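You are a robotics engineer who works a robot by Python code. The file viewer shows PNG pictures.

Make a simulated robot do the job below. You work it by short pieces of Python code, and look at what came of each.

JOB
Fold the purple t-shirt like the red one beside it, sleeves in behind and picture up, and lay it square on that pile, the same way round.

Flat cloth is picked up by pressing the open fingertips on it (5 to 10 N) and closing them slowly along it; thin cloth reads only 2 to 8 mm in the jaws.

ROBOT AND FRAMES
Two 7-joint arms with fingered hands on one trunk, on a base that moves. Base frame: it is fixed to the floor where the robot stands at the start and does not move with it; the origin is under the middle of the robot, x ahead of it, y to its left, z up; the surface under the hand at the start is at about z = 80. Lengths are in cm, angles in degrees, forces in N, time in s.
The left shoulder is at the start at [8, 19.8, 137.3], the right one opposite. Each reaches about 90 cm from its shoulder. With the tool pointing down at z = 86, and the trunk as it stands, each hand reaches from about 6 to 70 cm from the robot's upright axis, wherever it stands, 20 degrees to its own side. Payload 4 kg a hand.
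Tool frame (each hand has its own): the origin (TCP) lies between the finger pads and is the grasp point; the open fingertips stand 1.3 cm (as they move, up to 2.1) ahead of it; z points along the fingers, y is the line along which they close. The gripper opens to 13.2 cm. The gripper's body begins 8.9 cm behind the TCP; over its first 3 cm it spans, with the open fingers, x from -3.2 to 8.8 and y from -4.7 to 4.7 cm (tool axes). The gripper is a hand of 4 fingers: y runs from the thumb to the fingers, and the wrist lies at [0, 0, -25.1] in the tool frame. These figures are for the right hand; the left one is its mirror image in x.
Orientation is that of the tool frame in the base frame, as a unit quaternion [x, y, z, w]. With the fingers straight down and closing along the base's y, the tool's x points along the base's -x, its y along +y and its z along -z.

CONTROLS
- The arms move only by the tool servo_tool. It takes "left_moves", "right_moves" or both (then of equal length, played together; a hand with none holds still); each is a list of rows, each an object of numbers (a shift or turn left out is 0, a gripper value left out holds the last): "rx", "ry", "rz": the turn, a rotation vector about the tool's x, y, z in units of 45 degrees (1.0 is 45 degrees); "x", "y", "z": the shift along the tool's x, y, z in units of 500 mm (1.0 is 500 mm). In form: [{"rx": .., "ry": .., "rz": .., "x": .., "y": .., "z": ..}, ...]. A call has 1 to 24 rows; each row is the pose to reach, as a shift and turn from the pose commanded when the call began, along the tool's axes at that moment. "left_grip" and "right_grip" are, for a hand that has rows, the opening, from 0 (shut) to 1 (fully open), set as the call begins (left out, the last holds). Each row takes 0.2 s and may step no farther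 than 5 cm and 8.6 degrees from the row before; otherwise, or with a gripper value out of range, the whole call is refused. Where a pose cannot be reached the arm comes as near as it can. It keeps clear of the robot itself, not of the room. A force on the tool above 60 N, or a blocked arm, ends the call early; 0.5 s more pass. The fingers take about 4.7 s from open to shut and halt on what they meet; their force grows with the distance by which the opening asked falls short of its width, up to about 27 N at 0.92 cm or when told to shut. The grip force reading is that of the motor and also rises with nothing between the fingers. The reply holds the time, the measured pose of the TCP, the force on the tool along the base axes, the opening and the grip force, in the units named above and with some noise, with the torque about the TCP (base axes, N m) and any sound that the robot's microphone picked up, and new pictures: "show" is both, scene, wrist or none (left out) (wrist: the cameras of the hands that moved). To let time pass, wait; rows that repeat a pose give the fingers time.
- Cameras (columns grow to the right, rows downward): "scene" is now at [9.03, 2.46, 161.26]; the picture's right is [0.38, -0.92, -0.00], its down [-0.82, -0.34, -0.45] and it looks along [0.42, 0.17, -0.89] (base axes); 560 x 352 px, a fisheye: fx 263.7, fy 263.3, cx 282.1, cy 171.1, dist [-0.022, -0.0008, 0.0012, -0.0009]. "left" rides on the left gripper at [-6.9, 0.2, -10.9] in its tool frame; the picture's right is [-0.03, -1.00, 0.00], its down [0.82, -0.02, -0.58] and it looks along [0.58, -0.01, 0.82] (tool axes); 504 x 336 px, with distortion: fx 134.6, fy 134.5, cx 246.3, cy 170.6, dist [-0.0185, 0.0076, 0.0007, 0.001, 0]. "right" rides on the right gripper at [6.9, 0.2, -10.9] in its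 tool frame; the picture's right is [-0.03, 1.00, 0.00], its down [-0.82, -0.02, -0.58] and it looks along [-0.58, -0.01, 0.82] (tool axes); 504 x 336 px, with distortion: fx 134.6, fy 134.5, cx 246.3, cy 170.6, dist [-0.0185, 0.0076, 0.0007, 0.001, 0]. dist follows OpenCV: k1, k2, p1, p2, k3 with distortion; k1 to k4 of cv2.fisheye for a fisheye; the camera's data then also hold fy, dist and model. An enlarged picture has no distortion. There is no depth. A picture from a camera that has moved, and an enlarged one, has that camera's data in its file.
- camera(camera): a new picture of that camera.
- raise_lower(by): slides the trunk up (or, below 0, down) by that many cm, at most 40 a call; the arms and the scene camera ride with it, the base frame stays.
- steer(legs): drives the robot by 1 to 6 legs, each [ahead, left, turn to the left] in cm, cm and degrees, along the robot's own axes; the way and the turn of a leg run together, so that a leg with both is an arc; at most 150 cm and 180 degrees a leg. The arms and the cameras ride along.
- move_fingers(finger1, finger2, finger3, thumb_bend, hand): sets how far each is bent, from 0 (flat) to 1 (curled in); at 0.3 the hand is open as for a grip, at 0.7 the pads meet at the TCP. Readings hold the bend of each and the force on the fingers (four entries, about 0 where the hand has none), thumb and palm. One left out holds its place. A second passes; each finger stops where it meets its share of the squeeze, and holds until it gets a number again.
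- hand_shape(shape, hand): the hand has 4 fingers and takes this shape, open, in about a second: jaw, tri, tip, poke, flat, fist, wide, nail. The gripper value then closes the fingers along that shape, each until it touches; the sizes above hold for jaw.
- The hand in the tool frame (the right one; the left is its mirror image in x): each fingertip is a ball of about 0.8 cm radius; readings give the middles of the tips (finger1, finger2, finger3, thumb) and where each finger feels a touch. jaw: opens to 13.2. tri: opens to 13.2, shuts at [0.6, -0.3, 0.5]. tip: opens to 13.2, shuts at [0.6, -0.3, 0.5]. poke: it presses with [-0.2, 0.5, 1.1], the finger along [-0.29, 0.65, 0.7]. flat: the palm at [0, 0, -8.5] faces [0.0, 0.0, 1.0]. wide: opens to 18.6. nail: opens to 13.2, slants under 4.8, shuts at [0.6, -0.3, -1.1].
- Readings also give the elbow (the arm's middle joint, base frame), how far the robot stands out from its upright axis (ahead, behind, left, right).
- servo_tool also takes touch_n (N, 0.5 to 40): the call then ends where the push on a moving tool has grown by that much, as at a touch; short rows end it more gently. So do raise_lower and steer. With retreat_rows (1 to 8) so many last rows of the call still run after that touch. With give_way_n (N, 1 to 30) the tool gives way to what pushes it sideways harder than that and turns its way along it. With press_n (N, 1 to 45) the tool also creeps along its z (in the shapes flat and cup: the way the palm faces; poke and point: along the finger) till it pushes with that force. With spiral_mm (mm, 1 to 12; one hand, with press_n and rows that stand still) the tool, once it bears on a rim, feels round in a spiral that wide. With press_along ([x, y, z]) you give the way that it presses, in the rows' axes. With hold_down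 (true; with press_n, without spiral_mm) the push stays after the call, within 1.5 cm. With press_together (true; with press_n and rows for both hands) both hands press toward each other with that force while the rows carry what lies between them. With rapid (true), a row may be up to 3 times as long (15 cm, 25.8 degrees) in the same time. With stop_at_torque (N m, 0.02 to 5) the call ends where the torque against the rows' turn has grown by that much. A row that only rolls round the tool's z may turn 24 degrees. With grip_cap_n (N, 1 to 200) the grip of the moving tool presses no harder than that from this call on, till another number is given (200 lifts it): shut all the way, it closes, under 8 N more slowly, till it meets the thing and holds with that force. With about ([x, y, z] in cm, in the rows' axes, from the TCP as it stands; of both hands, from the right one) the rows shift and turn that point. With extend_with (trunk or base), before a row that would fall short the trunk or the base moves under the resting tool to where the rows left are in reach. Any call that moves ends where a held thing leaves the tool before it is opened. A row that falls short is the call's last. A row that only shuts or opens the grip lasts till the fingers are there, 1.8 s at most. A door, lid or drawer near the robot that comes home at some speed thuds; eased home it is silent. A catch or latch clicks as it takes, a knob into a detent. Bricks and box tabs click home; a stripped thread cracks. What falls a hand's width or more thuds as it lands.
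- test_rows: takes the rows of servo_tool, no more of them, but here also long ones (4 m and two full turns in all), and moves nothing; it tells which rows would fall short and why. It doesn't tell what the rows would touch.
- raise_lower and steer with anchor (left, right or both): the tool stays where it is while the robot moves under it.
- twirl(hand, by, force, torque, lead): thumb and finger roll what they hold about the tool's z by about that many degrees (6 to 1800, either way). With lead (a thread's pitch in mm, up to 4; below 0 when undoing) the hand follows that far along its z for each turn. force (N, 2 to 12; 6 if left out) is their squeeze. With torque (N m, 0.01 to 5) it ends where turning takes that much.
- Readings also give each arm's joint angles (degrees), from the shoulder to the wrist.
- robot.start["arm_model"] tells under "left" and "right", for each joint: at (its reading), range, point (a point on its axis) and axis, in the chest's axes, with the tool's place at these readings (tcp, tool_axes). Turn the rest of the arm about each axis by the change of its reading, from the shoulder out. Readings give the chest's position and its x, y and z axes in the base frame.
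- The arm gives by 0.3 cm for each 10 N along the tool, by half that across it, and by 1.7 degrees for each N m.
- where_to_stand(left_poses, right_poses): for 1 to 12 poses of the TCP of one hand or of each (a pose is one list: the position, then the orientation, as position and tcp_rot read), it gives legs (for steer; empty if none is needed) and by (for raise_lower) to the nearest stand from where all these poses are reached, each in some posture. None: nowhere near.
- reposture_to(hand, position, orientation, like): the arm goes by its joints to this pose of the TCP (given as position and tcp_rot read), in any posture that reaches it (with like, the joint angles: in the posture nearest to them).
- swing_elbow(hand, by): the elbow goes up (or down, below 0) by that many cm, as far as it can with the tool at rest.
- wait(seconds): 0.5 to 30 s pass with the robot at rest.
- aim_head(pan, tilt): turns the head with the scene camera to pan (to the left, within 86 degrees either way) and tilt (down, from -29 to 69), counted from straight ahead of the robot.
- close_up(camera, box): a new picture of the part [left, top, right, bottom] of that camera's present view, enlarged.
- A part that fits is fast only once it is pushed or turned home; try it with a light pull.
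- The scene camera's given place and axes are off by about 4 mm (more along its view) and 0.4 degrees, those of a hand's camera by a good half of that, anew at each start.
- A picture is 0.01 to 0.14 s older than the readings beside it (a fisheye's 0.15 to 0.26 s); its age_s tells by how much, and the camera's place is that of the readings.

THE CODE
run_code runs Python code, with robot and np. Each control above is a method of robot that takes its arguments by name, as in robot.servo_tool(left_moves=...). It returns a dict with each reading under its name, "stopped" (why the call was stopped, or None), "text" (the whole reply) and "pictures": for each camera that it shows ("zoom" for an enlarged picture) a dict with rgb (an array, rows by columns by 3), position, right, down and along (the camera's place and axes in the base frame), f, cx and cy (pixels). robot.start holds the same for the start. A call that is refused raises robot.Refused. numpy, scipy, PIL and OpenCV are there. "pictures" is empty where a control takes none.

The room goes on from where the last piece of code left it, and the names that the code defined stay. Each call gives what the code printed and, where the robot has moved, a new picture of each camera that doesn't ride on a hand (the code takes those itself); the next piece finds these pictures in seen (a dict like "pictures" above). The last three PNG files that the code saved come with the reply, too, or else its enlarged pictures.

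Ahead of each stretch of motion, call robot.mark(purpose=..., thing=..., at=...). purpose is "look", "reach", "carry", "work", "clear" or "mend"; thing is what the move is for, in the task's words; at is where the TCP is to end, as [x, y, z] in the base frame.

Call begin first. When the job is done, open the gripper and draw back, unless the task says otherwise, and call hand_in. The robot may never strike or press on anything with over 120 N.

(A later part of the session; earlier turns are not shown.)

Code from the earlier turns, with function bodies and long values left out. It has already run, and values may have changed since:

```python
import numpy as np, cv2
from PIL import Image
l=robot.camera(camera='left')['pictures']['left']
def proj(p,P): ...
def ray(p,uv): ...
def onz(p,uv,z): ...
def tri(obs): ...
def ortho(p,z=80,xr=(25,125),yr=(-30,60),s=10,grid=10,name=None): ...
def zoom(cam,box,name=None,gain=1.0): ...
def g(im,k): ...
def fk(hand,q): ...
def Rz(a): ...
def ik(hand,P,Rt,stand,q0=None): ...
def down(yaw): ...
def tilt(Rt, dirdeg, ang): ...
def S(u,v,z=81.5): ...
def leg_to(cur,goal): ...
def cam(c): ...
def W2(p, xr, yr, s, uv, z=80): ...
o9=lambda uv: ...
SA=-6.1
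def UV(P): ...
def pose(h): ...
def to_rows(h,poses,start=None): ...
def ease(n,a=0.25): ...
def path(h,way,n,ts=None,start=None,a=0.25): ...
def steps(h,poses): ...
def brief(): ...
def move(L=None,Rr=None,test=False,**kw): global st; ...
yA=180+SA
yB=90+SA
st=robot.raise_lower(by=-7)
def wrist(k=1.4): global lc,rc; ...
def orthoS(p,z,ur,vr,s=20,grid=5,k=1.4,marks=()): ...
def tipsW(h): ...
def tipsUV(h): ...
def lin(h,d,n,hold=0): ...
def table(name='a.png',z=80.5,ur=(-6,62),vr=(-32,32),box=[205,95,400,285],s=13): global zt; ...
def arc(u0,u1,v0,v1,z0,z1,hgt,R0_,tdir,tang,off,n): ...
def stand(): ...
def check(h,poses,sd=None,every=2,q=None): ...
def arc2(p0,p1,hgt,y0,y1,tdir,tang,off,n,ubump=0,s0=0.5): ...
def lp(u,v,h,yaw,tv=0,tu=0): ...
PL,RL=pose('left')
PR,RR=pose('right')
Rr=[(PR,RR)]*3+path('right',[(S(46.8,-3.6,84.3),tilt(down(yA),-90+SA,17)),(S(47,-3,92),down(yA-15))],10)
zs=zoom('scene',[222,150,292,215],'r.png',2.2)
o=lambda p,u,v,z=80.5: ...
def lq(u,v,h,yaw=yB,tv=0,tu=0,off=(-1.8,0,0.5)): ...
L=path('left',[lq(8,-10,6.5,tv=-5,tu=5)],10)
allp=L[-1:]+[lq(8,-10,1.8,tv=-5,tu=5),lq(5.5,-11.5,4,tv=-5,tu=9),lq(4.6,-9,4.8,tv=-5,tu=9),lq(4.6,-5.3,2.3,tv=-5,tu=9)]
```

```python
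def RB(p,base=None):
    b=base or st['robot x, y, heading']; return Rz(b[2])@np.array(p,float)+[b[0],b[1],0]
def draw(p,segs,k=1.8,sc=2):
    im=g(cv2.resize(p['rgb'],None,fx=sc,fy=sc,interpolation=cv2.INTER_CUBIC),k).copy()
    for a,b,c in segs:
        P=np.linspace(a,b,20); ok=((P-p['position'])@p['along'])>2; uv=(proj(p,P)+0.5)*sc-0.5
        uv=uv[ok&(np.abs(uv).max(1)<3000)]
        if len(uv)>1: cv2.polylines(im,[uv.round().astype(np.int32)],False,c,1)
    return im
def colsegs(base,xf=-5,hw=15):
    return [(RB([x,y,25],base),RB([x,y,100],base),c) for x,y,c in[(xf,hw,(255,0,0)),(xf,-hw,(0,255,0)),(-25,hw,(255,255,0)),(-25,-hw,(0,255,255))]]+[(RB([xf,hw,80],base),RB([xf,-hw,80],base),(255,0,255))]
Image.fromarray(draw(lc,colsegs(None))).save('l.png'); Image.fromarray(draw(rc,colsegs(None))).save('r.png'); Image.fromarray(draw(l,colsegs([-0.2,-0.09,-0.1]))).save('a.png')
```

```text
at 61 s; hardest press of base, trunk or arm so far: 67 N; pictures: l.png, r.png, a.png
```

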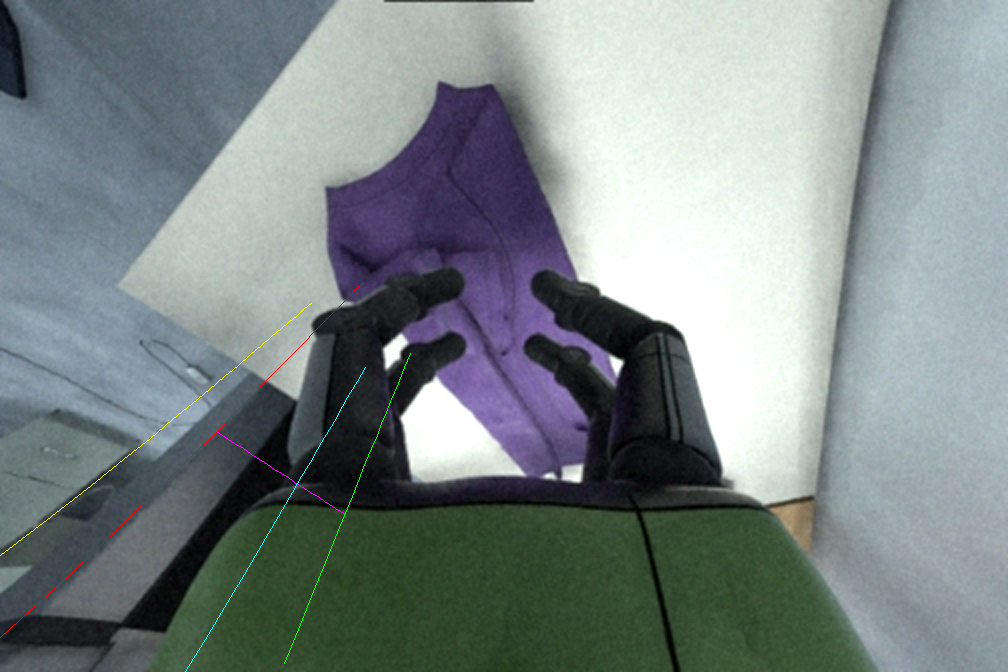

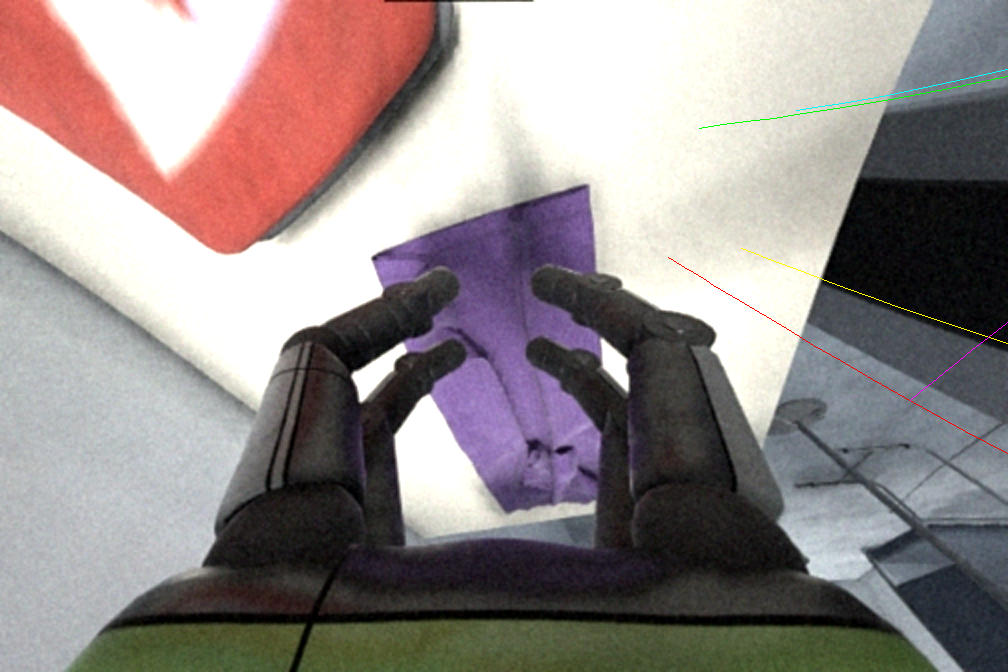

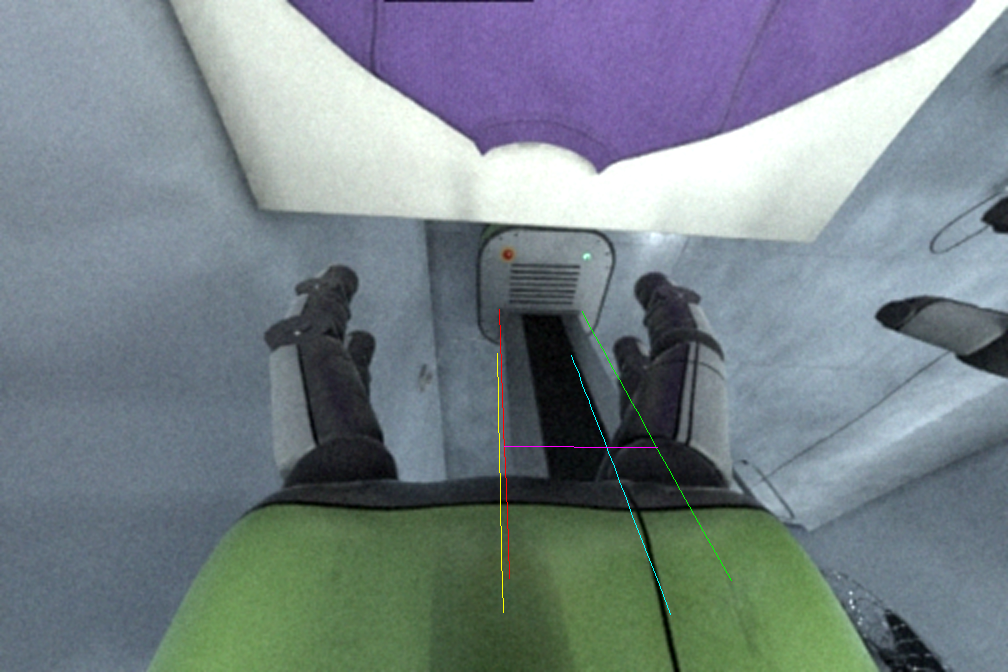

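```python
def emu(poses,base,dz=0,cur=None):
    cur=cur or st['robot x, y, heading']; Q=Rz(cur[2]-base[2])
    return [(Q@(P-[base[0],base[1],dz])+[cur[0],cur[1],0],Q@Rt) for P,Rt in poses]
def etest(L,Rr):
    a={}
    if L: a['left_moves']=to_rows('left',L)
    if Rr: a['right_moves']=to_rows('right',Rr)
    print('\n'.join(x for x in robot.test_rows(**a)['text'].split('\n') if 'fingertips' not in x))
def hp(u,v,h,tout=0,tu=0,side=1,yaw=None):
    # pinch centre; tout: top of the tool leans outward; tu>0: fingers trail toward +u
    Rt=tilt(tilt(down(yB if yaw is None else yaw),-90*side+SA,tout),SA,tu)
    return (S(u,v,80.3+h)-Rt@np.array([0,0,0.5]),Rt)
for D1 in ([42,-29,48],[41,-28,45],[44,-29,52]):
    D2=[D1[0]-19.9,D1[1]+2.1,D1[2]]
    print(D1)
    fix=[lq(8,-10,6.5,tu=5),lq(8,-10,1.8,tu=5),lq(5.5,-11.5,4,tu=9),lq(4.6,-9,4.8,tu=10),lq(4.6,-5.3,2.3,tu=10),lq(4.6,-4,8,tu=10)]
    etest(emu(fix,D1),None)
    A=[hp(30,6.4,10),hp(47,6.4,6),hp(47,6.4,0.8),hp(45.9,6.4,0.8),hp(41,6.4,7,3),hp(35,6.4,14.5,5)]
    B=[hp(47,-8.2,10),hp(47,-8.2,6),hp(47,-8.2,0.8),hp(45.9,-8.2,0.8),hp(41,-8.2,7,6,side=-1),hp(35,-8.2,14.5,12,side=-1)]
    A2=[hp(9,6.4,9,6),hp(3.5,6.4,3,6)]; B2=[hp(9,-8.2,9,14,side=-1),hp(3.5,-8.2,3,15,side=-1)]
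    etest(emu(A,D1)+emu(A2,D2),emu(B,D1)+emu(B2,D2))
D1=[42,-29,48]; sd=(42,-29,48,130.3)
q=np.array(st['left_joint angles']);check('left',fix+A,sd,1,q); check('right',B,sd,1)
```

```text
[42, -29, 48]
every row is in reach
left hand would fall short: row 3 (row 3: the arm is stretched; short by 1.0 cm and 0.0 degrees; another posture of the arm reaches the last pose; with extend_with the robot looks for a place from which the rows are in reach)
[41, -28, 45]
every row is in reach
every row is in reach
[44, -29, 52]
every row is in reach
every row is in reach
left 0 [  8.04 -11.8   87.3 ] [-15. -65.  70. 102. 120. 144. -97.] err 0.0 elbow(robot) [ -1.9  22.4 106.8]
left 1 [  8.04 -11.8   82.6 ] [-15. -59.  60. 101. 127. 134. -89.] err 0.0 elbow(robot) [ -2.3  22.5 104.9]
left 2 [  5.58 -13.3   84.79] [-18. -65.  64. 104. 119. 142. -94.] err 0.0 elbow(robot) [ -3.5  23.3 106.4]
left 3 [  4.69 -10.8   85.59] [ -11.  -65.   68.  100.  116.  144. -102.] err 0.0 elbow(robot) [ -2.6  21.8 106.7]
left 4 [ 4.69 -7.1  83.09] [  -4.  -57.   65.   94.  119.  139. -105.] err 0.0 elbow(robot) [ -0.2  20.3 105.1]
left 5 [ 4.69 -5.8  88.79] [  -2.  -65.   82.   89.  111.  148. -115.] err 0.0 elbow(robot) [  1.2  20.  108.2]
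left 6 [30.   6.4 90.8] [-13.   3.  55.  53. 122. 146. -99.] err 0.0 elbow(robot) [ 24.7  15.8 108. ]
left 7 [47.   6.4 86.8] [-24.  55.   7.  26. 146. 108. -65.] err 0.0 elbow(robot) [ 35.7   7.5 116.2]
left 8 [47.   6.4 81.6] [-24.  69. -12.  19. 154.  89. -57.] err 0.41 elbow(robot) [ 36.9   7.  118. ]
left 9 [45.9  6.4 81.6] [-23.  76. -17.  10. 157.  82. -54.] err 0.0 elbow(robot) [ 37.9   6.9 121. ]
left 10 [41.    6.43 87.8 ] [-19.  90. -25.   3. 157.  88. -61.] err 3.24 elbow(robot) [ 39.5   8.6 126.7]
left 11 [35.    6.44 95.3 ] [-15.  96. -25.   3. 151. 106. -74.] err 7.77 elbow(robot) [ 40.5  11.1 130.3]
right 0 [47.  -8.2 90.8] [ -8.  -5.  64.  53. 121. 146.   4.] err 0.0 elbow(robot) [ 22.4 -17.6 107.9]
right 1 [47.  -8.2 86.8] [ -8.  -4.  56.  56. 128. 138.  10.] err 0.0 elbow(robot) [ 21.9 -17.7 106. ]
right 2 [47.  -8.2 81.6] [ -8.  -2.  47.  57. 135. 127.  18.] err 0.0 elbow(robot) [ 21.4 -17.8 104.2]
right 3 [45.9 -8.2 81.6] [-10.  -4.  48.  58. 135. 127.  19.] err 0.0 elbow(robot) [ 20.9 -17.5 104. ]
right 4 [41.   -8.25 87.8 ] [-14. -15.  59.  69. 131. 136.  18.] err 0.0 elbow(robot) [ 17.4 -17.3 104.4]
right 5 [35.   -8.3  95.29] [-22. -25.  71.  77. 125. 146.  19.] err 0.0 elbow(robot) [ 14.9 -16.9 106.1]
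at 61 s; hardest press of base, trunk or arm so far: 67 N; pictures: scene
```

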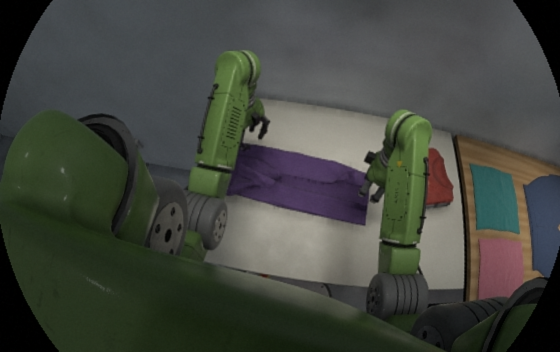

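```python
D1=[44.3,-28,47]; D2=[D1[0]-19.9,D1[1]+2.1,D1[2]]
etest(emu(fix,D1),None); etest(emu(A,D1)+emu(A2,D2),emu(B,D1)+emu(B2,D2))
leg=leg_to(np.array(st['robot x, y, heading']),D1); print(leg)
robot.mark(purpose='reach',thing='purple t-shirt: shoulder corner and hem corners',at=[54.8,21.6,93.8])
st=robot.steer(legs=[leg]); brief()
wrist(1.6)
table(box=[190,60,440,270])
```

```text
left hand would fall short: row 1 (row 1: the arm would meet the robot's body; short by 20.4 cm and 29.0 degrees; another posture of the arm reaches the last pose; with extend_with the robot looks for a place from which the rows are in reach)
every row is in reach
[-6.330155232697132, 22.29438282153137, -28.200000000000006]
t 63.8 stopped None {'hardest press of base, trunk or arm so far': '67 N', 'stops so far': 1}
left [54.0, 21.54, 93.8] uv [12.49  9.22 93.8 ] F [1.0, 2.1, 1.2] w 3.01 gf 0.1 ff [0.1, 0.0, 0.0, 0.0, 0.0, 0.0] q [10.1, -33.3, 88.6, 59.2, 116.5, 152.3, -95.1]
   tips [[-1.77, 2.27, 0.48], [1.78, 2.39, 0.51], [1.75, -2.26, 0.49], [-1.82, -2.31, 0.58]] bend [0.61, 0.61, 0.61, 0.61]
right [80.24, -3.17, 92.07] uv [ 41.21 -12.56  92.07] F [-0.2, 0.4, 0.2] w 2.94 gf 0.2 ff [0.1, 0.1, 0.1, 0.1, 0.1, 0.0] q [-15.5, -32.9, 85.9, 59.4, 120.8, 146.7, -37.1]
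   tips [[1.74, 2.23, 0.47], [-1.77, 2.2, 0.52], [-1.76, -2.28, 0.51], [1.96, -2.37, 0.58]] bend [0.61, 0.61, 0.61, 0.61]
chest [43.89, -27.91, 130.31] [43.92, -27.92, 47.6]
at 64 s; hardest press of base, trunk or arm so far: 67 N; pictures: scene, l.png, r.png, a.png
```

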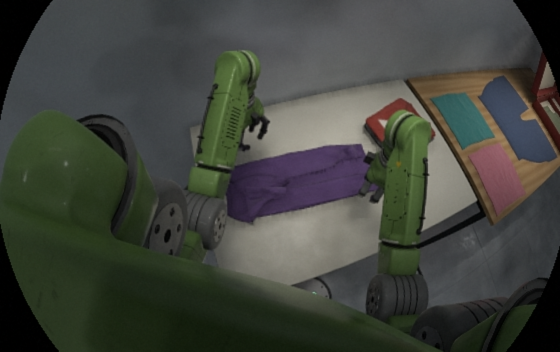

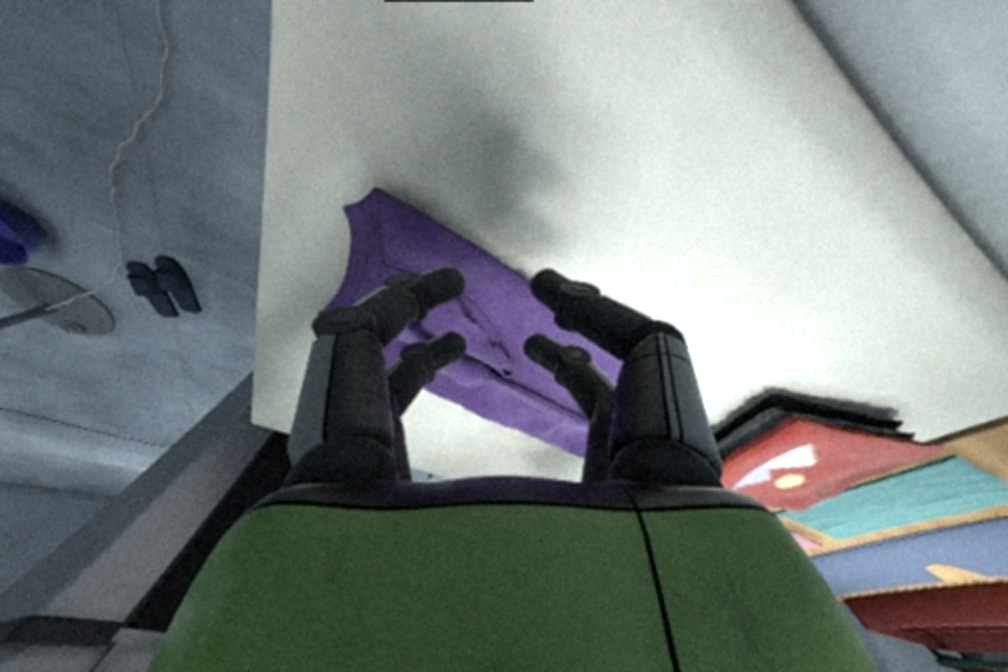

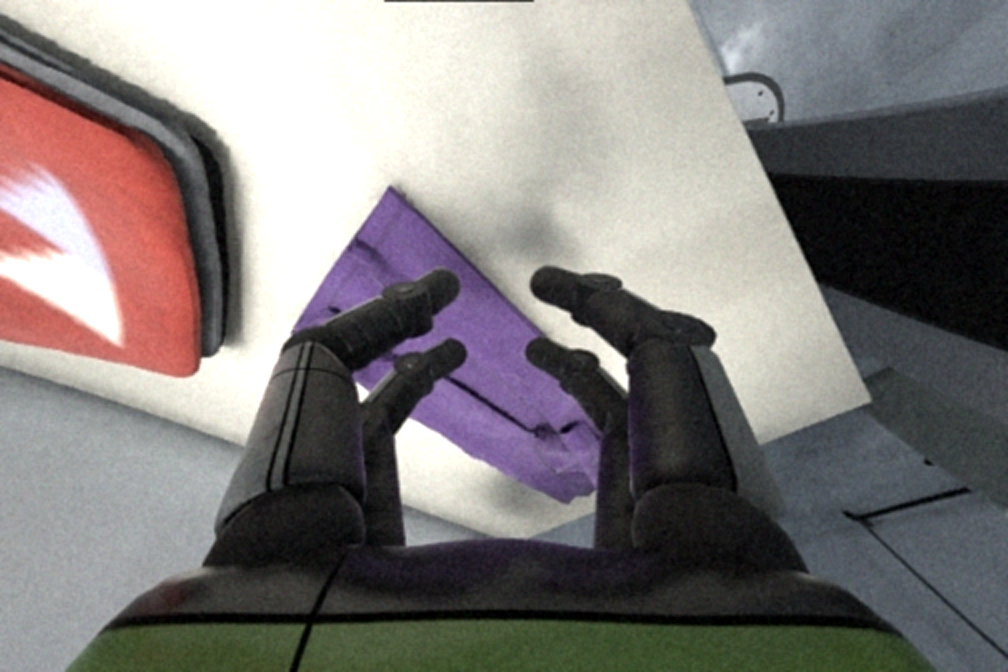

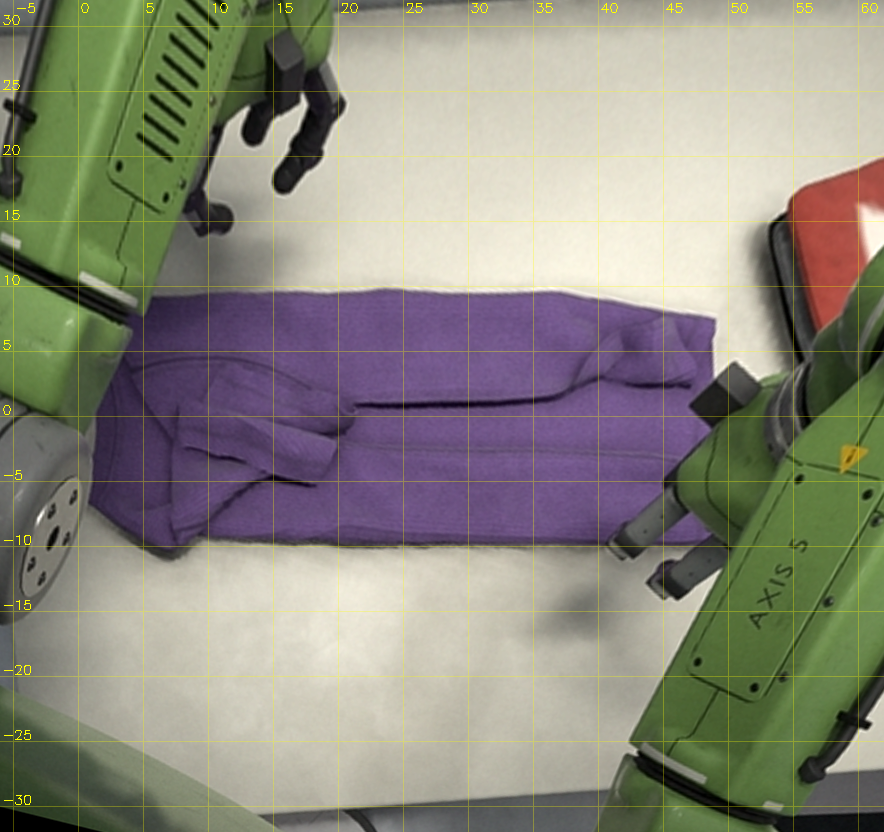

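```python
zs2=zoom('scene',[215,170,275,230],'a.png',2.3)
L=path('left',[lq(12.5,-3,9,yaw=yB+12,tu=3),lq(8,-10,6.5,tu=5)],12)
check('left',L,every=3); t=move(L,None,test=True)
etest(L+fix[1:],None)
```

```text
left 0 [12.58  8.4  93.59] [  9. -35.  89.  60. 117. 152. -95.] err 0.0 elbow(robot) [ 13.9  20.7 109.5]
left 3 [13.    2.05 91.88] [  2. -49.  88.  73. 117. 150. -96.] err 0.0 elbow(robot) [  8.8  19.8 108.6]
left 6 [12.92 -4.4  89.9 ] [ -7. -59.  83.  86. 119. 147. -94.] err 0.0 elbow(robot) [  3.7  20.3 107.9]
left 9 [  9.79 -10.08  87.94] [-13. -65.  70. 103. 119. 146. -97.] err 0.0 elbow(robot) [ -1.9  22.1 106.8]
left 11 [  8.04 -11.8   87.3 ] [-15. -65.  62. 111. 118. 146. -99.] err 0.0 elbow(robot) [ -4.1  22.8 106.3]
L steps (np.float64(2.45), np.float64(3.38))
every row is in reach
left fingertips at the last pose, as now bent (base frame): [[45.3, 3.1, 87.0], [44.9, -0.5, 87.0], [49.5, -1.0, 86.6], [49.9, 2.6, 86.5]]
every row is in reach
at 64 s; hardest press of base, trunk or arm so far: 67 N; pictures: scene, a.png
```

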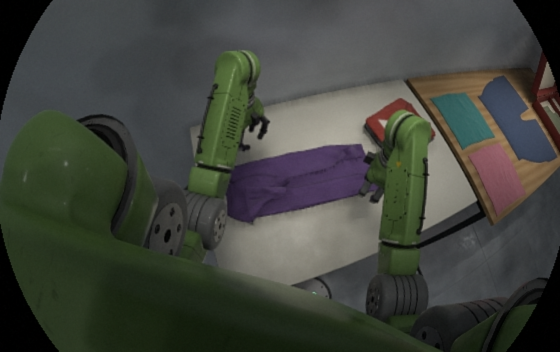

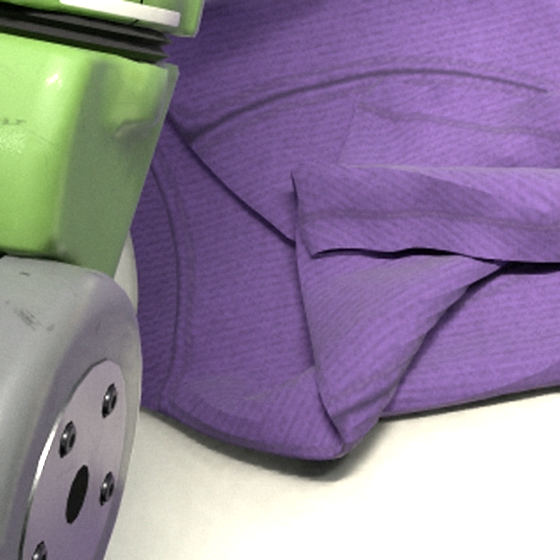

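```python
X,res=tri([(zs,(58,384)),(zs2,(340,456))]); print(UV(X),res)
Rr=path('right',[hp(47,-8.2,6)],12)
robot.mark(purpose='mend',thing='purple t-shirt: shoulder corner that sticks out',at=[float(v) for v in fix[1][0]])
move(L,Rr,left_grip=4/13.2)
wrist(1.7)
Image.fromarray(np.hstack([orthoS(lc,82.3,(-4,20),(-20,4),s=25,k=1.9,marks=tipsUV('left')),orthoS(rc,80.6,(36,60),(-16,8),s=25,k=1.6,marks=tipsUV('right'))])).save('a.png')
```

```text
[  7.53 -11.09  82.76] [array([ 1. , -2.3]), array([0.2, 2.7])]
L steps (np.float64(2.45), np.float64(3.38))
R steps (np.float64(0.91), np.float64(4.8))
t 66.9 stopped None {"left joints allow a turn about the tool's z of": [70.0, -280.0], "right joints allow a turn about the tool's z of": [180.0, -190.0], 'hardest press of base, trunk or arm so far': '67 N', 'stops so far': 1}
left [47.44, 1.04, 87.31] uv [  8.15 -11.86  87.31] F [1.1, 1.2, -1.8] w 3.94 gf 0.2 ff [0.0, 0.0, 0.1, 0.1, 0.0, 0.1] q [-14.8, -64.6, 61.9, 111.9, 115.6, 148.7, -100.9]
   tips [[-1.81, 2.84, 0.53], [1.76, 2.83, 0.44], [1.8, -2.86, 0.45], [-1.75, -2.83, 0.6]] bend [0.58, 0.58, 0.58, 0.58]
right [86.53, 0.54, 86.76] uv [47.07 -8.2  86.76] F [-1.2, -0.6, 1.0] w 2.94 gf 0.2 ff [0.0, 0.0, 0.0, 0.0, 0.0, 0.0] q [-10.1, -10.4, 61.7, 57.2, 127.4, 138.7, 10.7]
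   tips [[1.74, 2.23, 0.47], [-1.77, 2.2, 0.52], [-1.76, -2.28, 0.51], [1.96, -2.37, 0.58]] bend [0.61, 0.61, 0.61, 0.61]
chest [44.03, -28.03, 129.93] [43.92, -27.92, 47.6]
at 67 s; hardest press of base, trunk or arm so far: 67 N; pictures: scene, l.png, r.png, a.png
```

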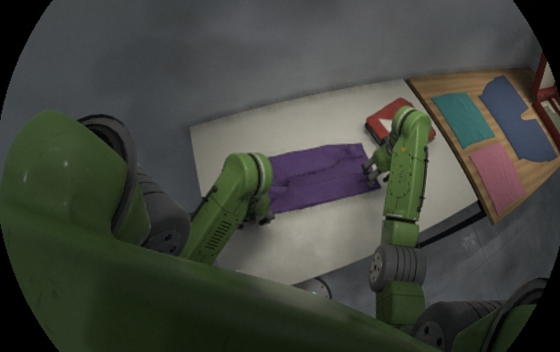

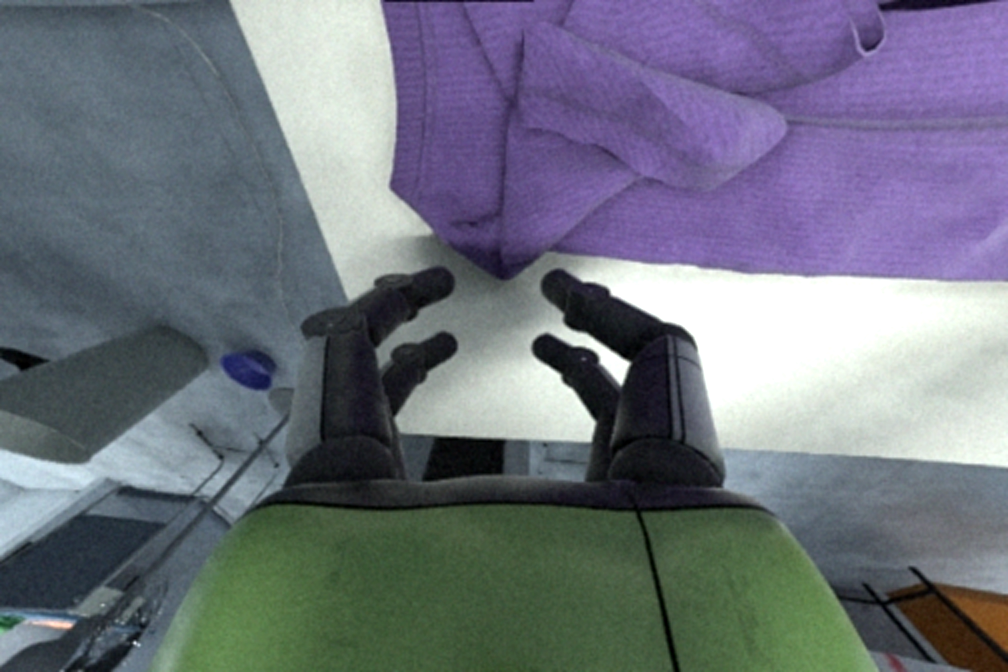

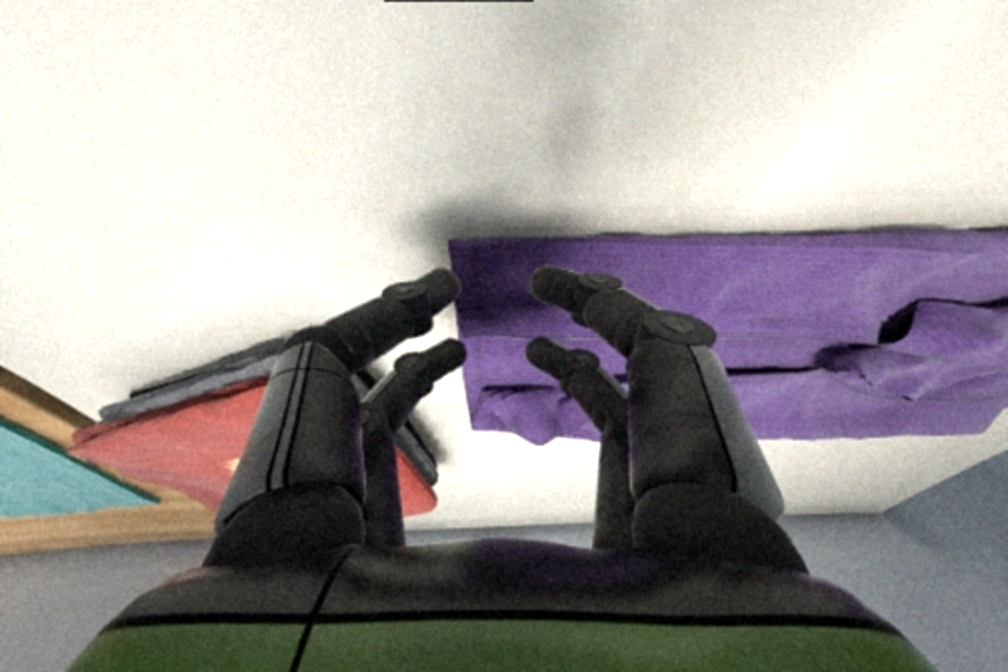

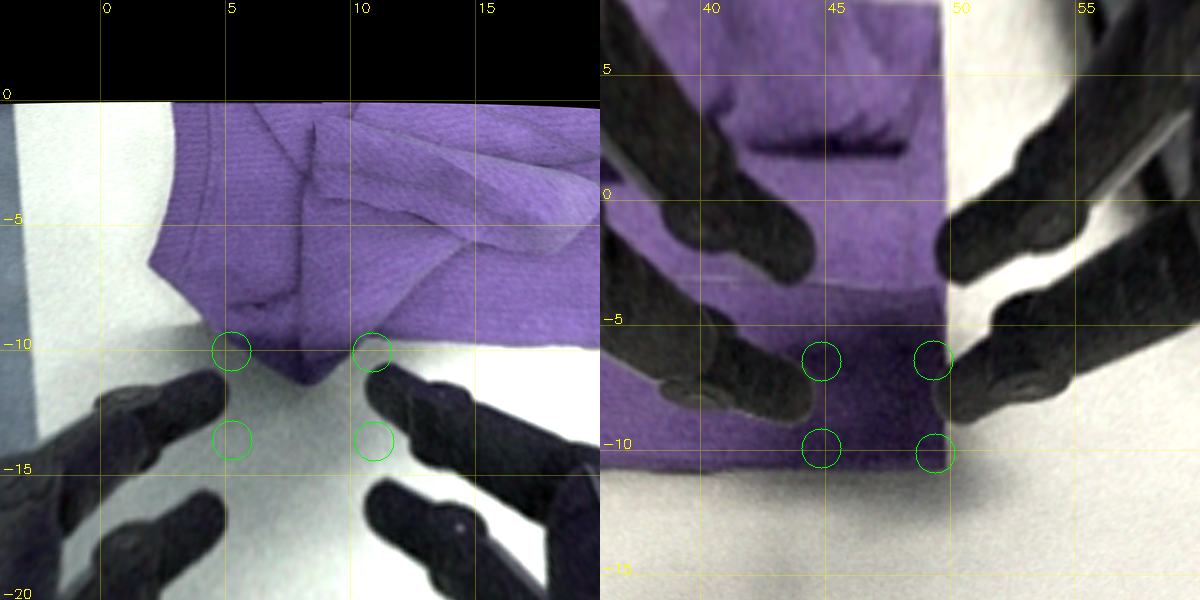

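```python
L=path('left',[lq(7.9,-10.1,2.0,tu=3)],6)
t=move(L,None,test=True)
move(L,None)
move(lin('left',[0,0,0],1,1),None,left_grip=0)
if st['left_grasp_force']<10: st=robot.wait(seconds=0.8); brief()
zoom('left',[170,80,330,200],'l.png',2.4); zoom('scene',[235,170,305,235],'a.png',2.3)
```

```text
L steps (np.float64(0.92), np.float64(0.42))
every row is in reach
left fingertips at the last pose, as now bent (base frame): [[44.6, 3.1, 82.4], [44.2, -0.5, 82.4], [49.8, -1.1, 82.1], [50.2, 2.5, 82.0]]
L steps (np.float64(0.92), np.float64(0.42))
t 68.6 stopped None {"left joints allow a turn about the tool's z of": [80.0, -280.0], 'hardest press of base, trunk or arm so far': '67 N', 'stops so far': 1}
left [47.22, 1.05, 82.78] uv [  7.93 -11.87  82.78] F [1.5, -0.1, 1.5] w 3.94 gf 0.1 ff [0.1, 0.1, 0.0, 0.0, 0.1, 0.0] q [-12.3, -57.4, 47.4, 114.6, 126.6, 136.3, -93.2]
   tips [[-1.81, 2.84, 0.53], [1.76, 2.83, 0.44], [1.8, -2.86, 0.45], [-1.75, -2.83, 0.6]] bend [0.58, 0.58, 0.58, 0.58]
right [86.53, 0.51, 86.78] uv [47.07 -8.23 86.78] F [-1.2, -0.6, 1.0] w 2.94 gf 0.0 ff [0.0, 0.0, 0.0, 0.0, 0.0, 0.1] q [-10.1, -10.4, 61.7, 57.2, 127.5, 138.7, 10.7]
   tips [[1.74, 2.23, 0.47], [-1.77, 2.2, 0.52], [-1.76, -2.28, 0.51], [1.96, -2.37, 0.58]] bend [0.61, 0.61, 0.61, 0.61]
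chest [44.01, -28.05, 129.93] [43.92, -27.92, 47.6]
L steps (np.float64(0.0), np.float64(0.0))
t 71.4 stopped None {'left_mean force': [1.47, -0.05, 1.61], 'right_mean force': [-1.16, -0.66, 0.96], "left joints allow a turn about the tool's z of": [80.0, -280.0], 'hardest press of base, trunk or arm so far': '67 N', 'stops so far': 1}
left [47.22, 1.04, 82.78] uv [  7.93 -11.88  82.78] F [1.4, -0.1, 1.6] w 0.0 gf 26.9 ff [0.1, 0.1, 0.0, 0.0, 0.1, 0.0] q [-12.3, -57.4, 47.4, 114.6, 126.6, 136.3, -93.2]
   tips [[-1.8, 0.8, 0.6], [1.8, 0.52, 0.54], [1.82, -0.48, 0.54], [-1.78, -0.06, 0.52]] bend [0.7, 0.71, 0.71, 0.7]
right [86.54, 0.51, 86.78] uv [47.08 -8.23 86.78] F [-1.2, -0.7, 1.0] w 2.94 gf 0.0 ff [0.1, 0.1, 0.1, 0.0, 0.1, 0.0] q [-10.1, -10.4, 61.7, 57.2, 127.5, 138.7, 10.7]
   tips [[1.74, 2.23, 0.47], [-1.77, 2.2, 0.52], [-1.76, -2.28, 0.51], [1.96, -2.37, 0.58]] bend [0.61, 0.61, 0.61, 0.61]
chest [44.01, -28.05, 129.93] [43.92, -27.92, 47.6]
at 71 s; hardest press of base, trunk or arm so far: 67 N; pictures: scene, l.png, a.png
```

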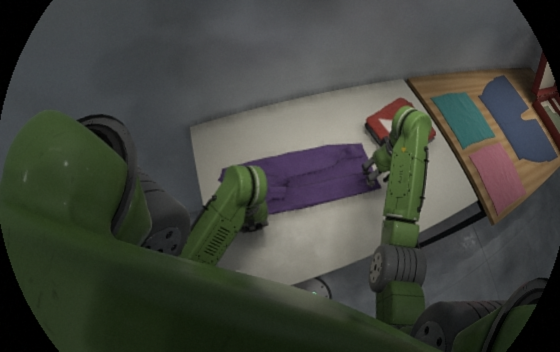

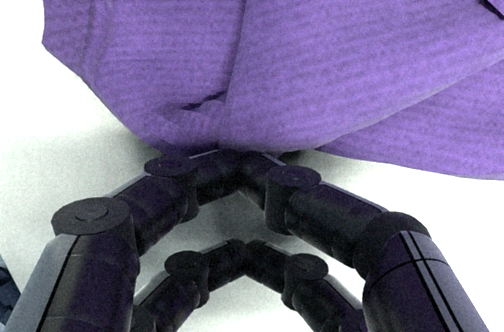

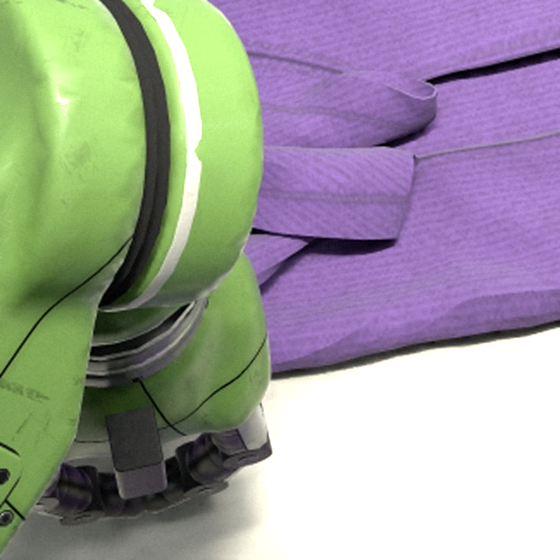

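```python
L=path('left',[lq(7.6,-9.6,1.7,tu=4),lq(6.0,-7.4,1.8,tu=7),lq(5.2,-5.6,2.0,tu=9)],8)
t=move(L,None,test=True)
move(L,None)
zoom('left',[150,60,350,210],'l.png',2.4); zoom('scene',[215,165,305,240],'a.png',2.3)
```

```text
L steps (np.float64(0.83), np.float64(0.9))
every row is in reach
left fingertips at the last pose, as now bent (base frame): [[44.4, 7.6, 82.3], [44.3, 4.0, 82.4], [45.3, 3.9, 82.2], [45.3, 7.6, 82.3]]
L steps (np.float64(0.83), np.float64(0.9))
t 73.5 stopped None {"left joints allow a turn about the tool's z of": [70.0, -300.0], 'hardest press of base, trunk or arm so far': '67 N', 'stops so far': 1}
left [45.05, 5.8, 82.82] uv [ 5.26 -7.38 82.82] F [1.2, 1.3, 0.9] w 0.0 gf 27.2 ff [0.0, 0.0, 0.0, 0.0, 0.0, 0.0] q [-2.2, -56.4, 56.0, 104.4, 118.2, 140.8, -108.1]
   tips [[-1.8, 0.8, 0.6], [1.8, 0.52, 0.54], [1.82, -0.48, 0.54], [-1.78, -0.06, 0.52]] bend [0.7, 0.71, 0.71, 0.7]
right [86.54, 0.51, 86.77] uv [47.08 -8.23 86.77] F [-1.2, -0.7, 0.9] w 2.94 gf 0.1 ff [0.0, 0.0, 0.1, 0.0, 0.0, 0.0] q [-10.1, -10.4, 61.7, 57.2, 127.5, 138.7, 10.7]
   tips [[1.74, 2.23, 0.47], [-1.77, 2.2, 0.52], [-1.76, -2.28, 0.51], [1.96, -2.37, 0.58]] bend [0.61, 0.61, 0.61, 0.61]
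chest [44.02, -28.04, 129.93] [43.92, -27.92, 47.6]
at 74 s; hardest press of base, trunk or arm so far: 67 N; pictures: scene, l.png, a.png
```

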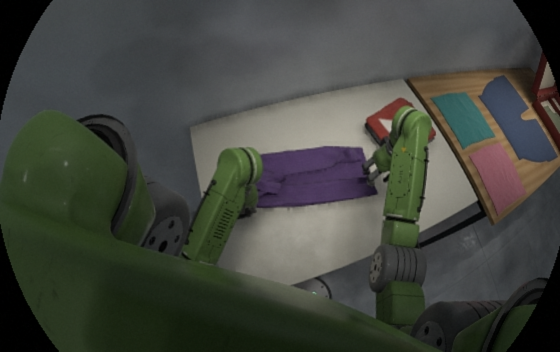

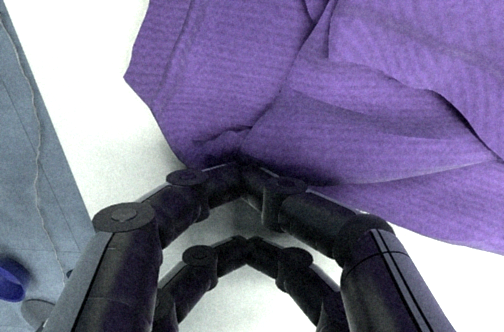

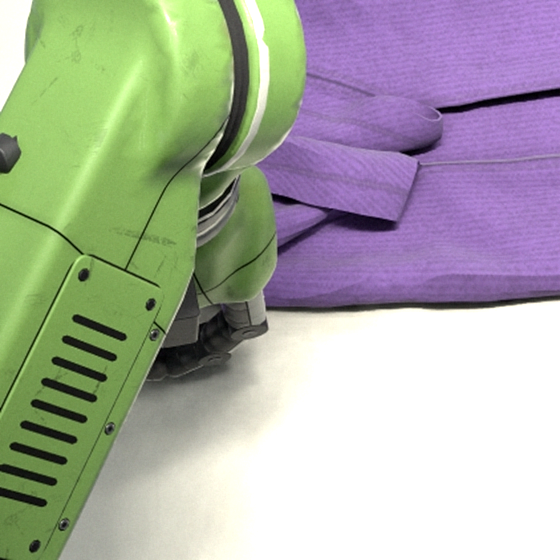

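```python
wrist(1.7); table(box=[190,60,440,270])
zoom('left',[215,120,285,175],'r.png',3.2)
```

```text
at 77 s; hardest press of base, trunk or arm so far: 67 N; pictures: l.png, a.png, r.png
```

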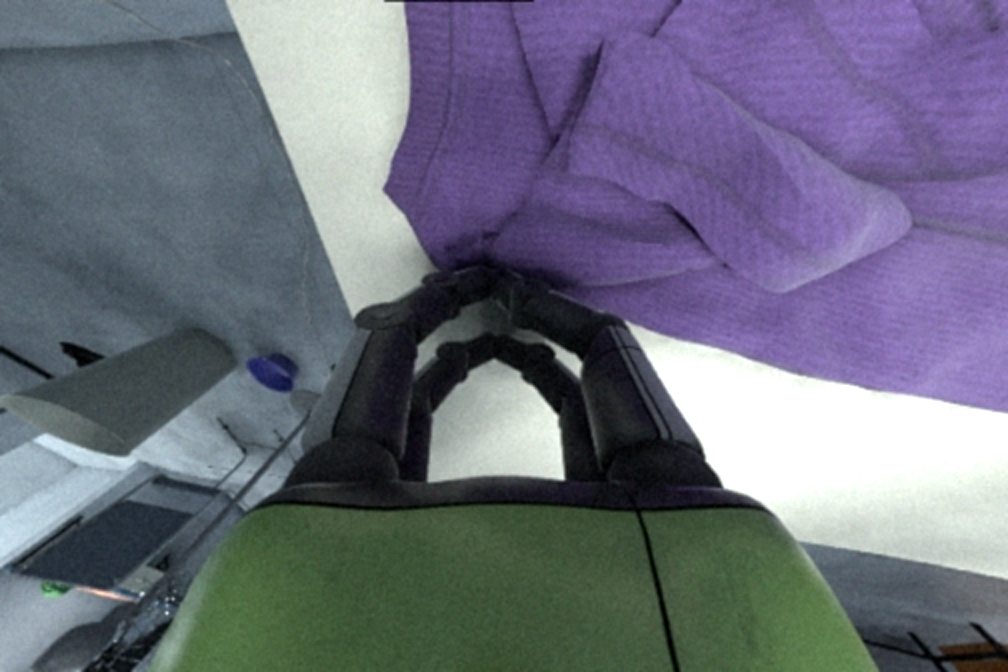

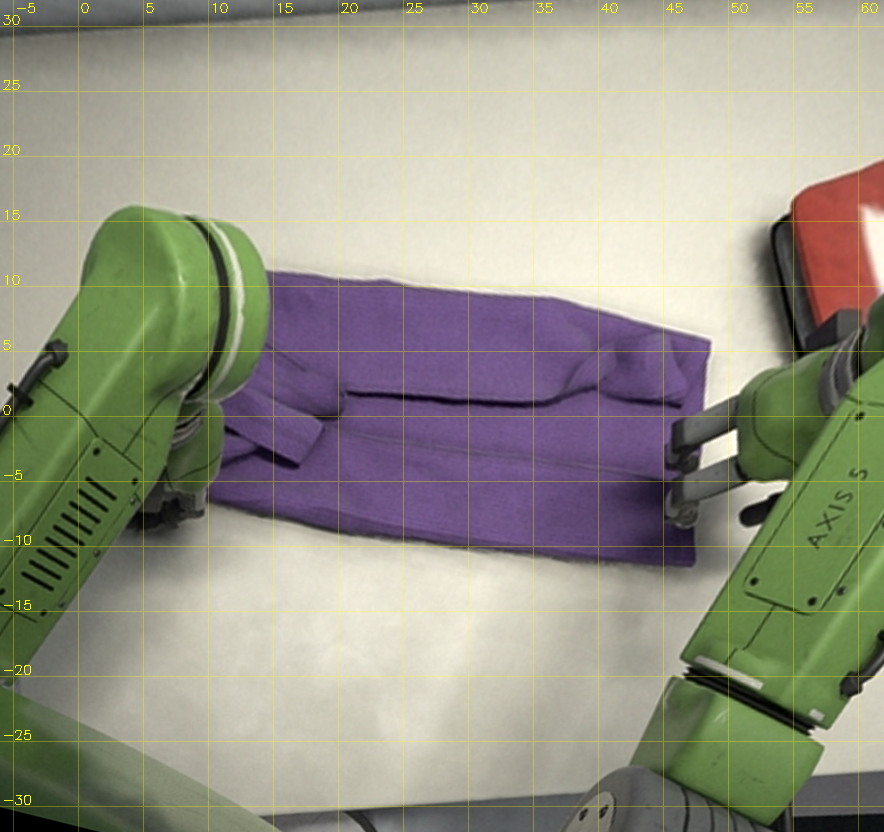

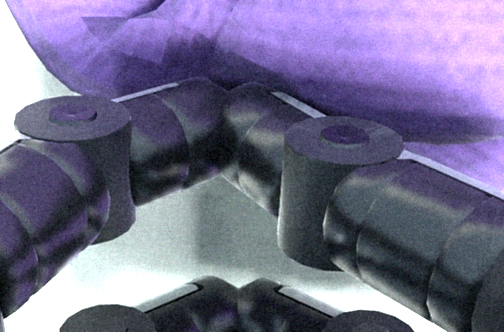

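```python
PL,RL=pose('left')
L=[(PL,RL)]+path('left',[lq(5.6,-6.2,6.5,tu=9),hp(20,-1,11),hp(38,4.5,9.5),hp(45.5,5.5,6.3,yaw=yB-5)],21)
PR,RR=pose('right')
Rr=path('right',[hp(45.3,-9.6,6,yaw=yB-5)],22)
t=move(L,Rr,test=True)
robot.mark(purpose='reach',thing='purple t-shirt: hem corners',at=[float(v) for v in S(46,5,81.6)])
move(L,Rr,left_grip=3/13.2)
wrist(1.6); table(box=[190,60,440,270])
```

```text
L steps (np.float64(3.52), np.float64(1.52))
R steps (np.float64(0.12), np.float64(0.29))
every row is in reach
left fingertips at the last pose, as now bent (base frame): [[86.0, 16.1, 86.4], [85.6, 12.5, 86.5], [86.6, 12.3, 86.5], [86.9, 15.9, 86.5]]
right fingertips at the last pose, as now bent (base frame): [[82.0, -2.0, 86.3], [82.8, 1.5, 86.3], [87.2, 0.7, 86.3], [86.5, -3.0, 86.3]]
L steps (np.float64(3.52), np.float64(1.52))
R steps (np.float64(0.12), np.float64(0.29))
t 84.4 stopped None {"left joints allow a turn about the tool's z of": [100.0, -250.0], "right joints allow a turn about the tool's z of": [170.0, -200.0], 'hardest press of base, trunk or arm so far': '67 N', 'stops so far': 1}
left [86.51, 14.11, 86.89] uv [45.61  5.29 86.89] F [0.8, 1.4, 0.4] w 2.91 gf 0.0 ff [0.0, 0.1, 0.1, 0.0, 0.1, 0.0] q [-23.7, 32.4, 32.8, 31.9, 139.0, 120.0, -76.2]
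   tips [[-1.8, 2.3, 0.48], [1.8, 2.34, 0.51], [1.76, -2.26, 0.5], [-1.74, -2.32, 0.46]] bend [0.61, 0.61, 0.61, 0.61]
right [84.73, -0.66, 86.81] uv [45.41 -9.59 86.81] F [-0.9, 0.4, 1.0] w 2.94 gf 0.1 ff [0.0, 0.1, 0.0, 0.0, 0.0, 0.0] q [-11.9, -15.1, 62.8, 62.1, 124.5, 141.7, 15.4]
   tips [[1.74, 2.23, 0.47], [-1.77, 2.2, 0.52], [-1.76, -2.28, 0.51], [1.96, -2.37, 0.58]] bend [0.61, 0.61, 0.61, 0.61]
chest [44.2, -27.96, 129.93] [43.92, -27.92, 47.6]
at 84 s; hardest press of base, trunk or arm so far: 67 N; pictures: scene, l.png, r.png, a.png
```

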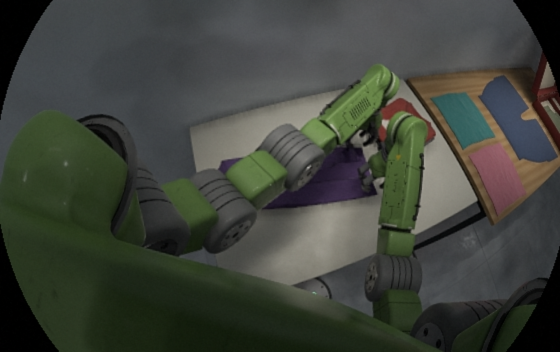

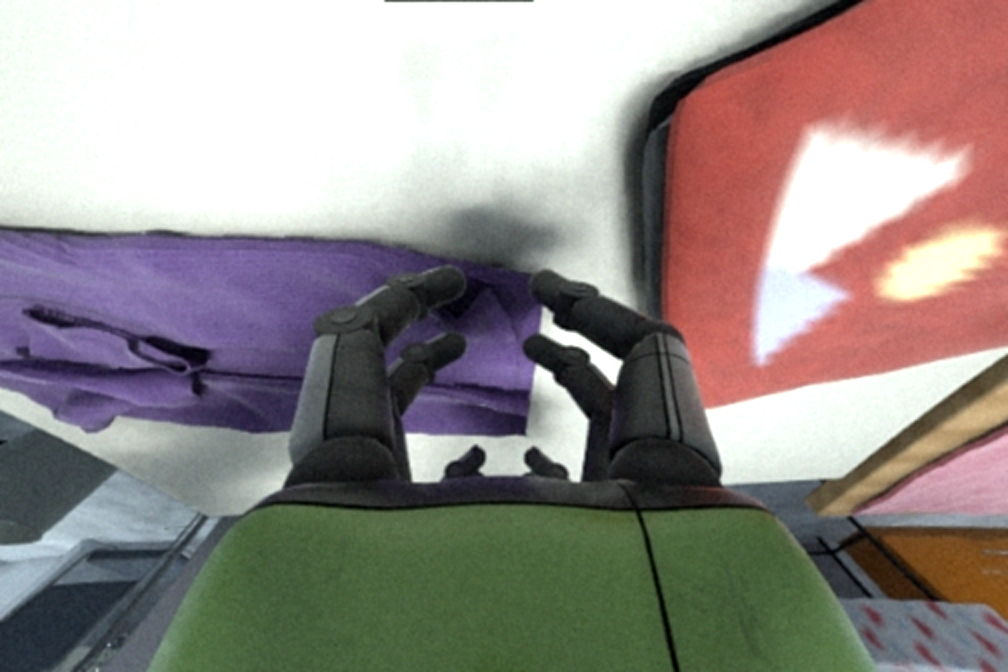

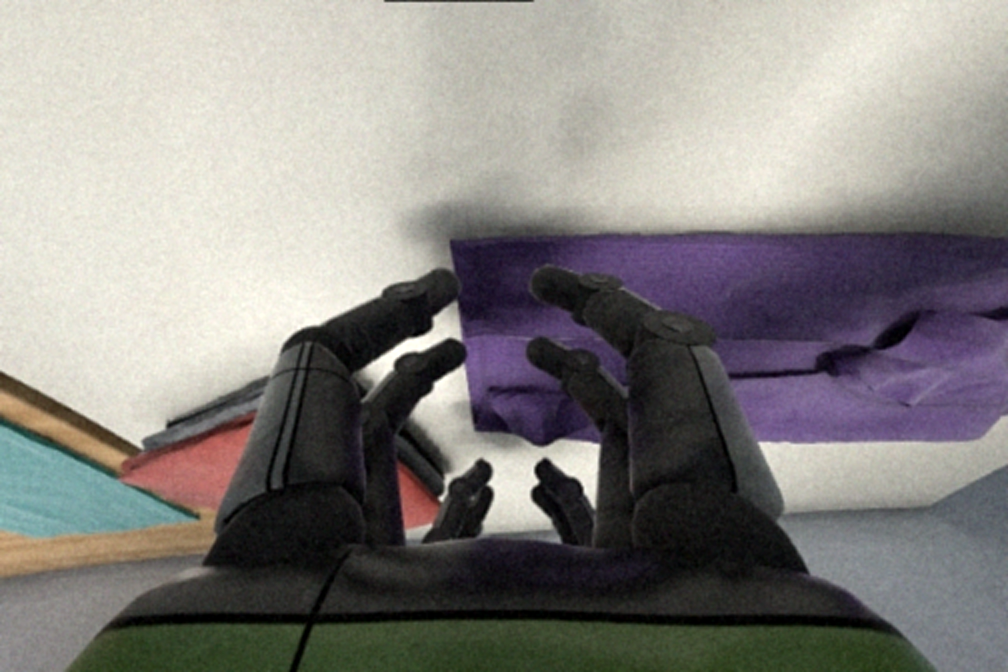

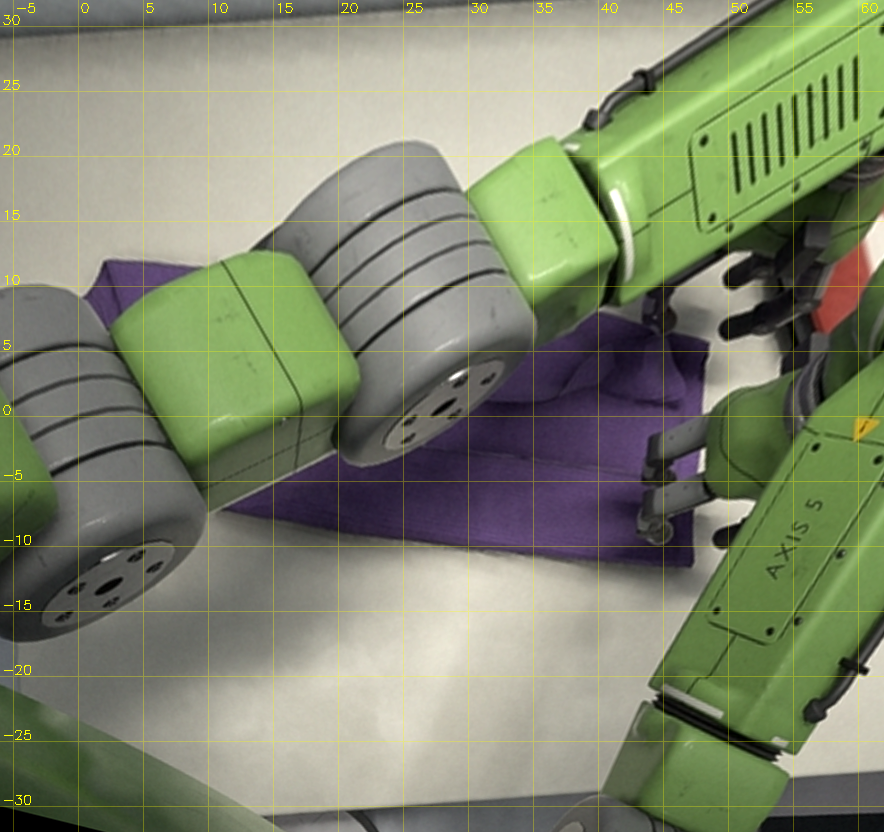

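```python
SO=S(-0.2,2.0)[:2].copy(); SA=-11.3; yB=90+SA; print(SO)
print(UV(st['left_position']),UV(st['right_position']))
Image.fromarray(np.hstack([orthoS(lc,80.7,(34,58),(-8,16),s=25,k=1.7,marks=tipsUV('left')),orthoS(rc,80.6,(34,58),(-14,10),s=25,k=1.7,marks=tipsUV('right'))])).save('l.png')
Image.fromarray(np.vstack([orthoS(lc,80.7,(-6,58),(-14,14),s=15,k=1.7),orthoS(rc,80.7,(-6,58),(-14,14),s=15,k=1.7)])).save('r.png')
table(box=[190,60,440,270],vr=(-20,20))
```

```text
[40.61366055 15.7099287 ]
[45.32  7.42 86.89] [46.47 -7.41 86.81]
at 84 s; hardest press of base, trunk or arm so far: 67 N; pictures: l.png, r.png, a.png
```

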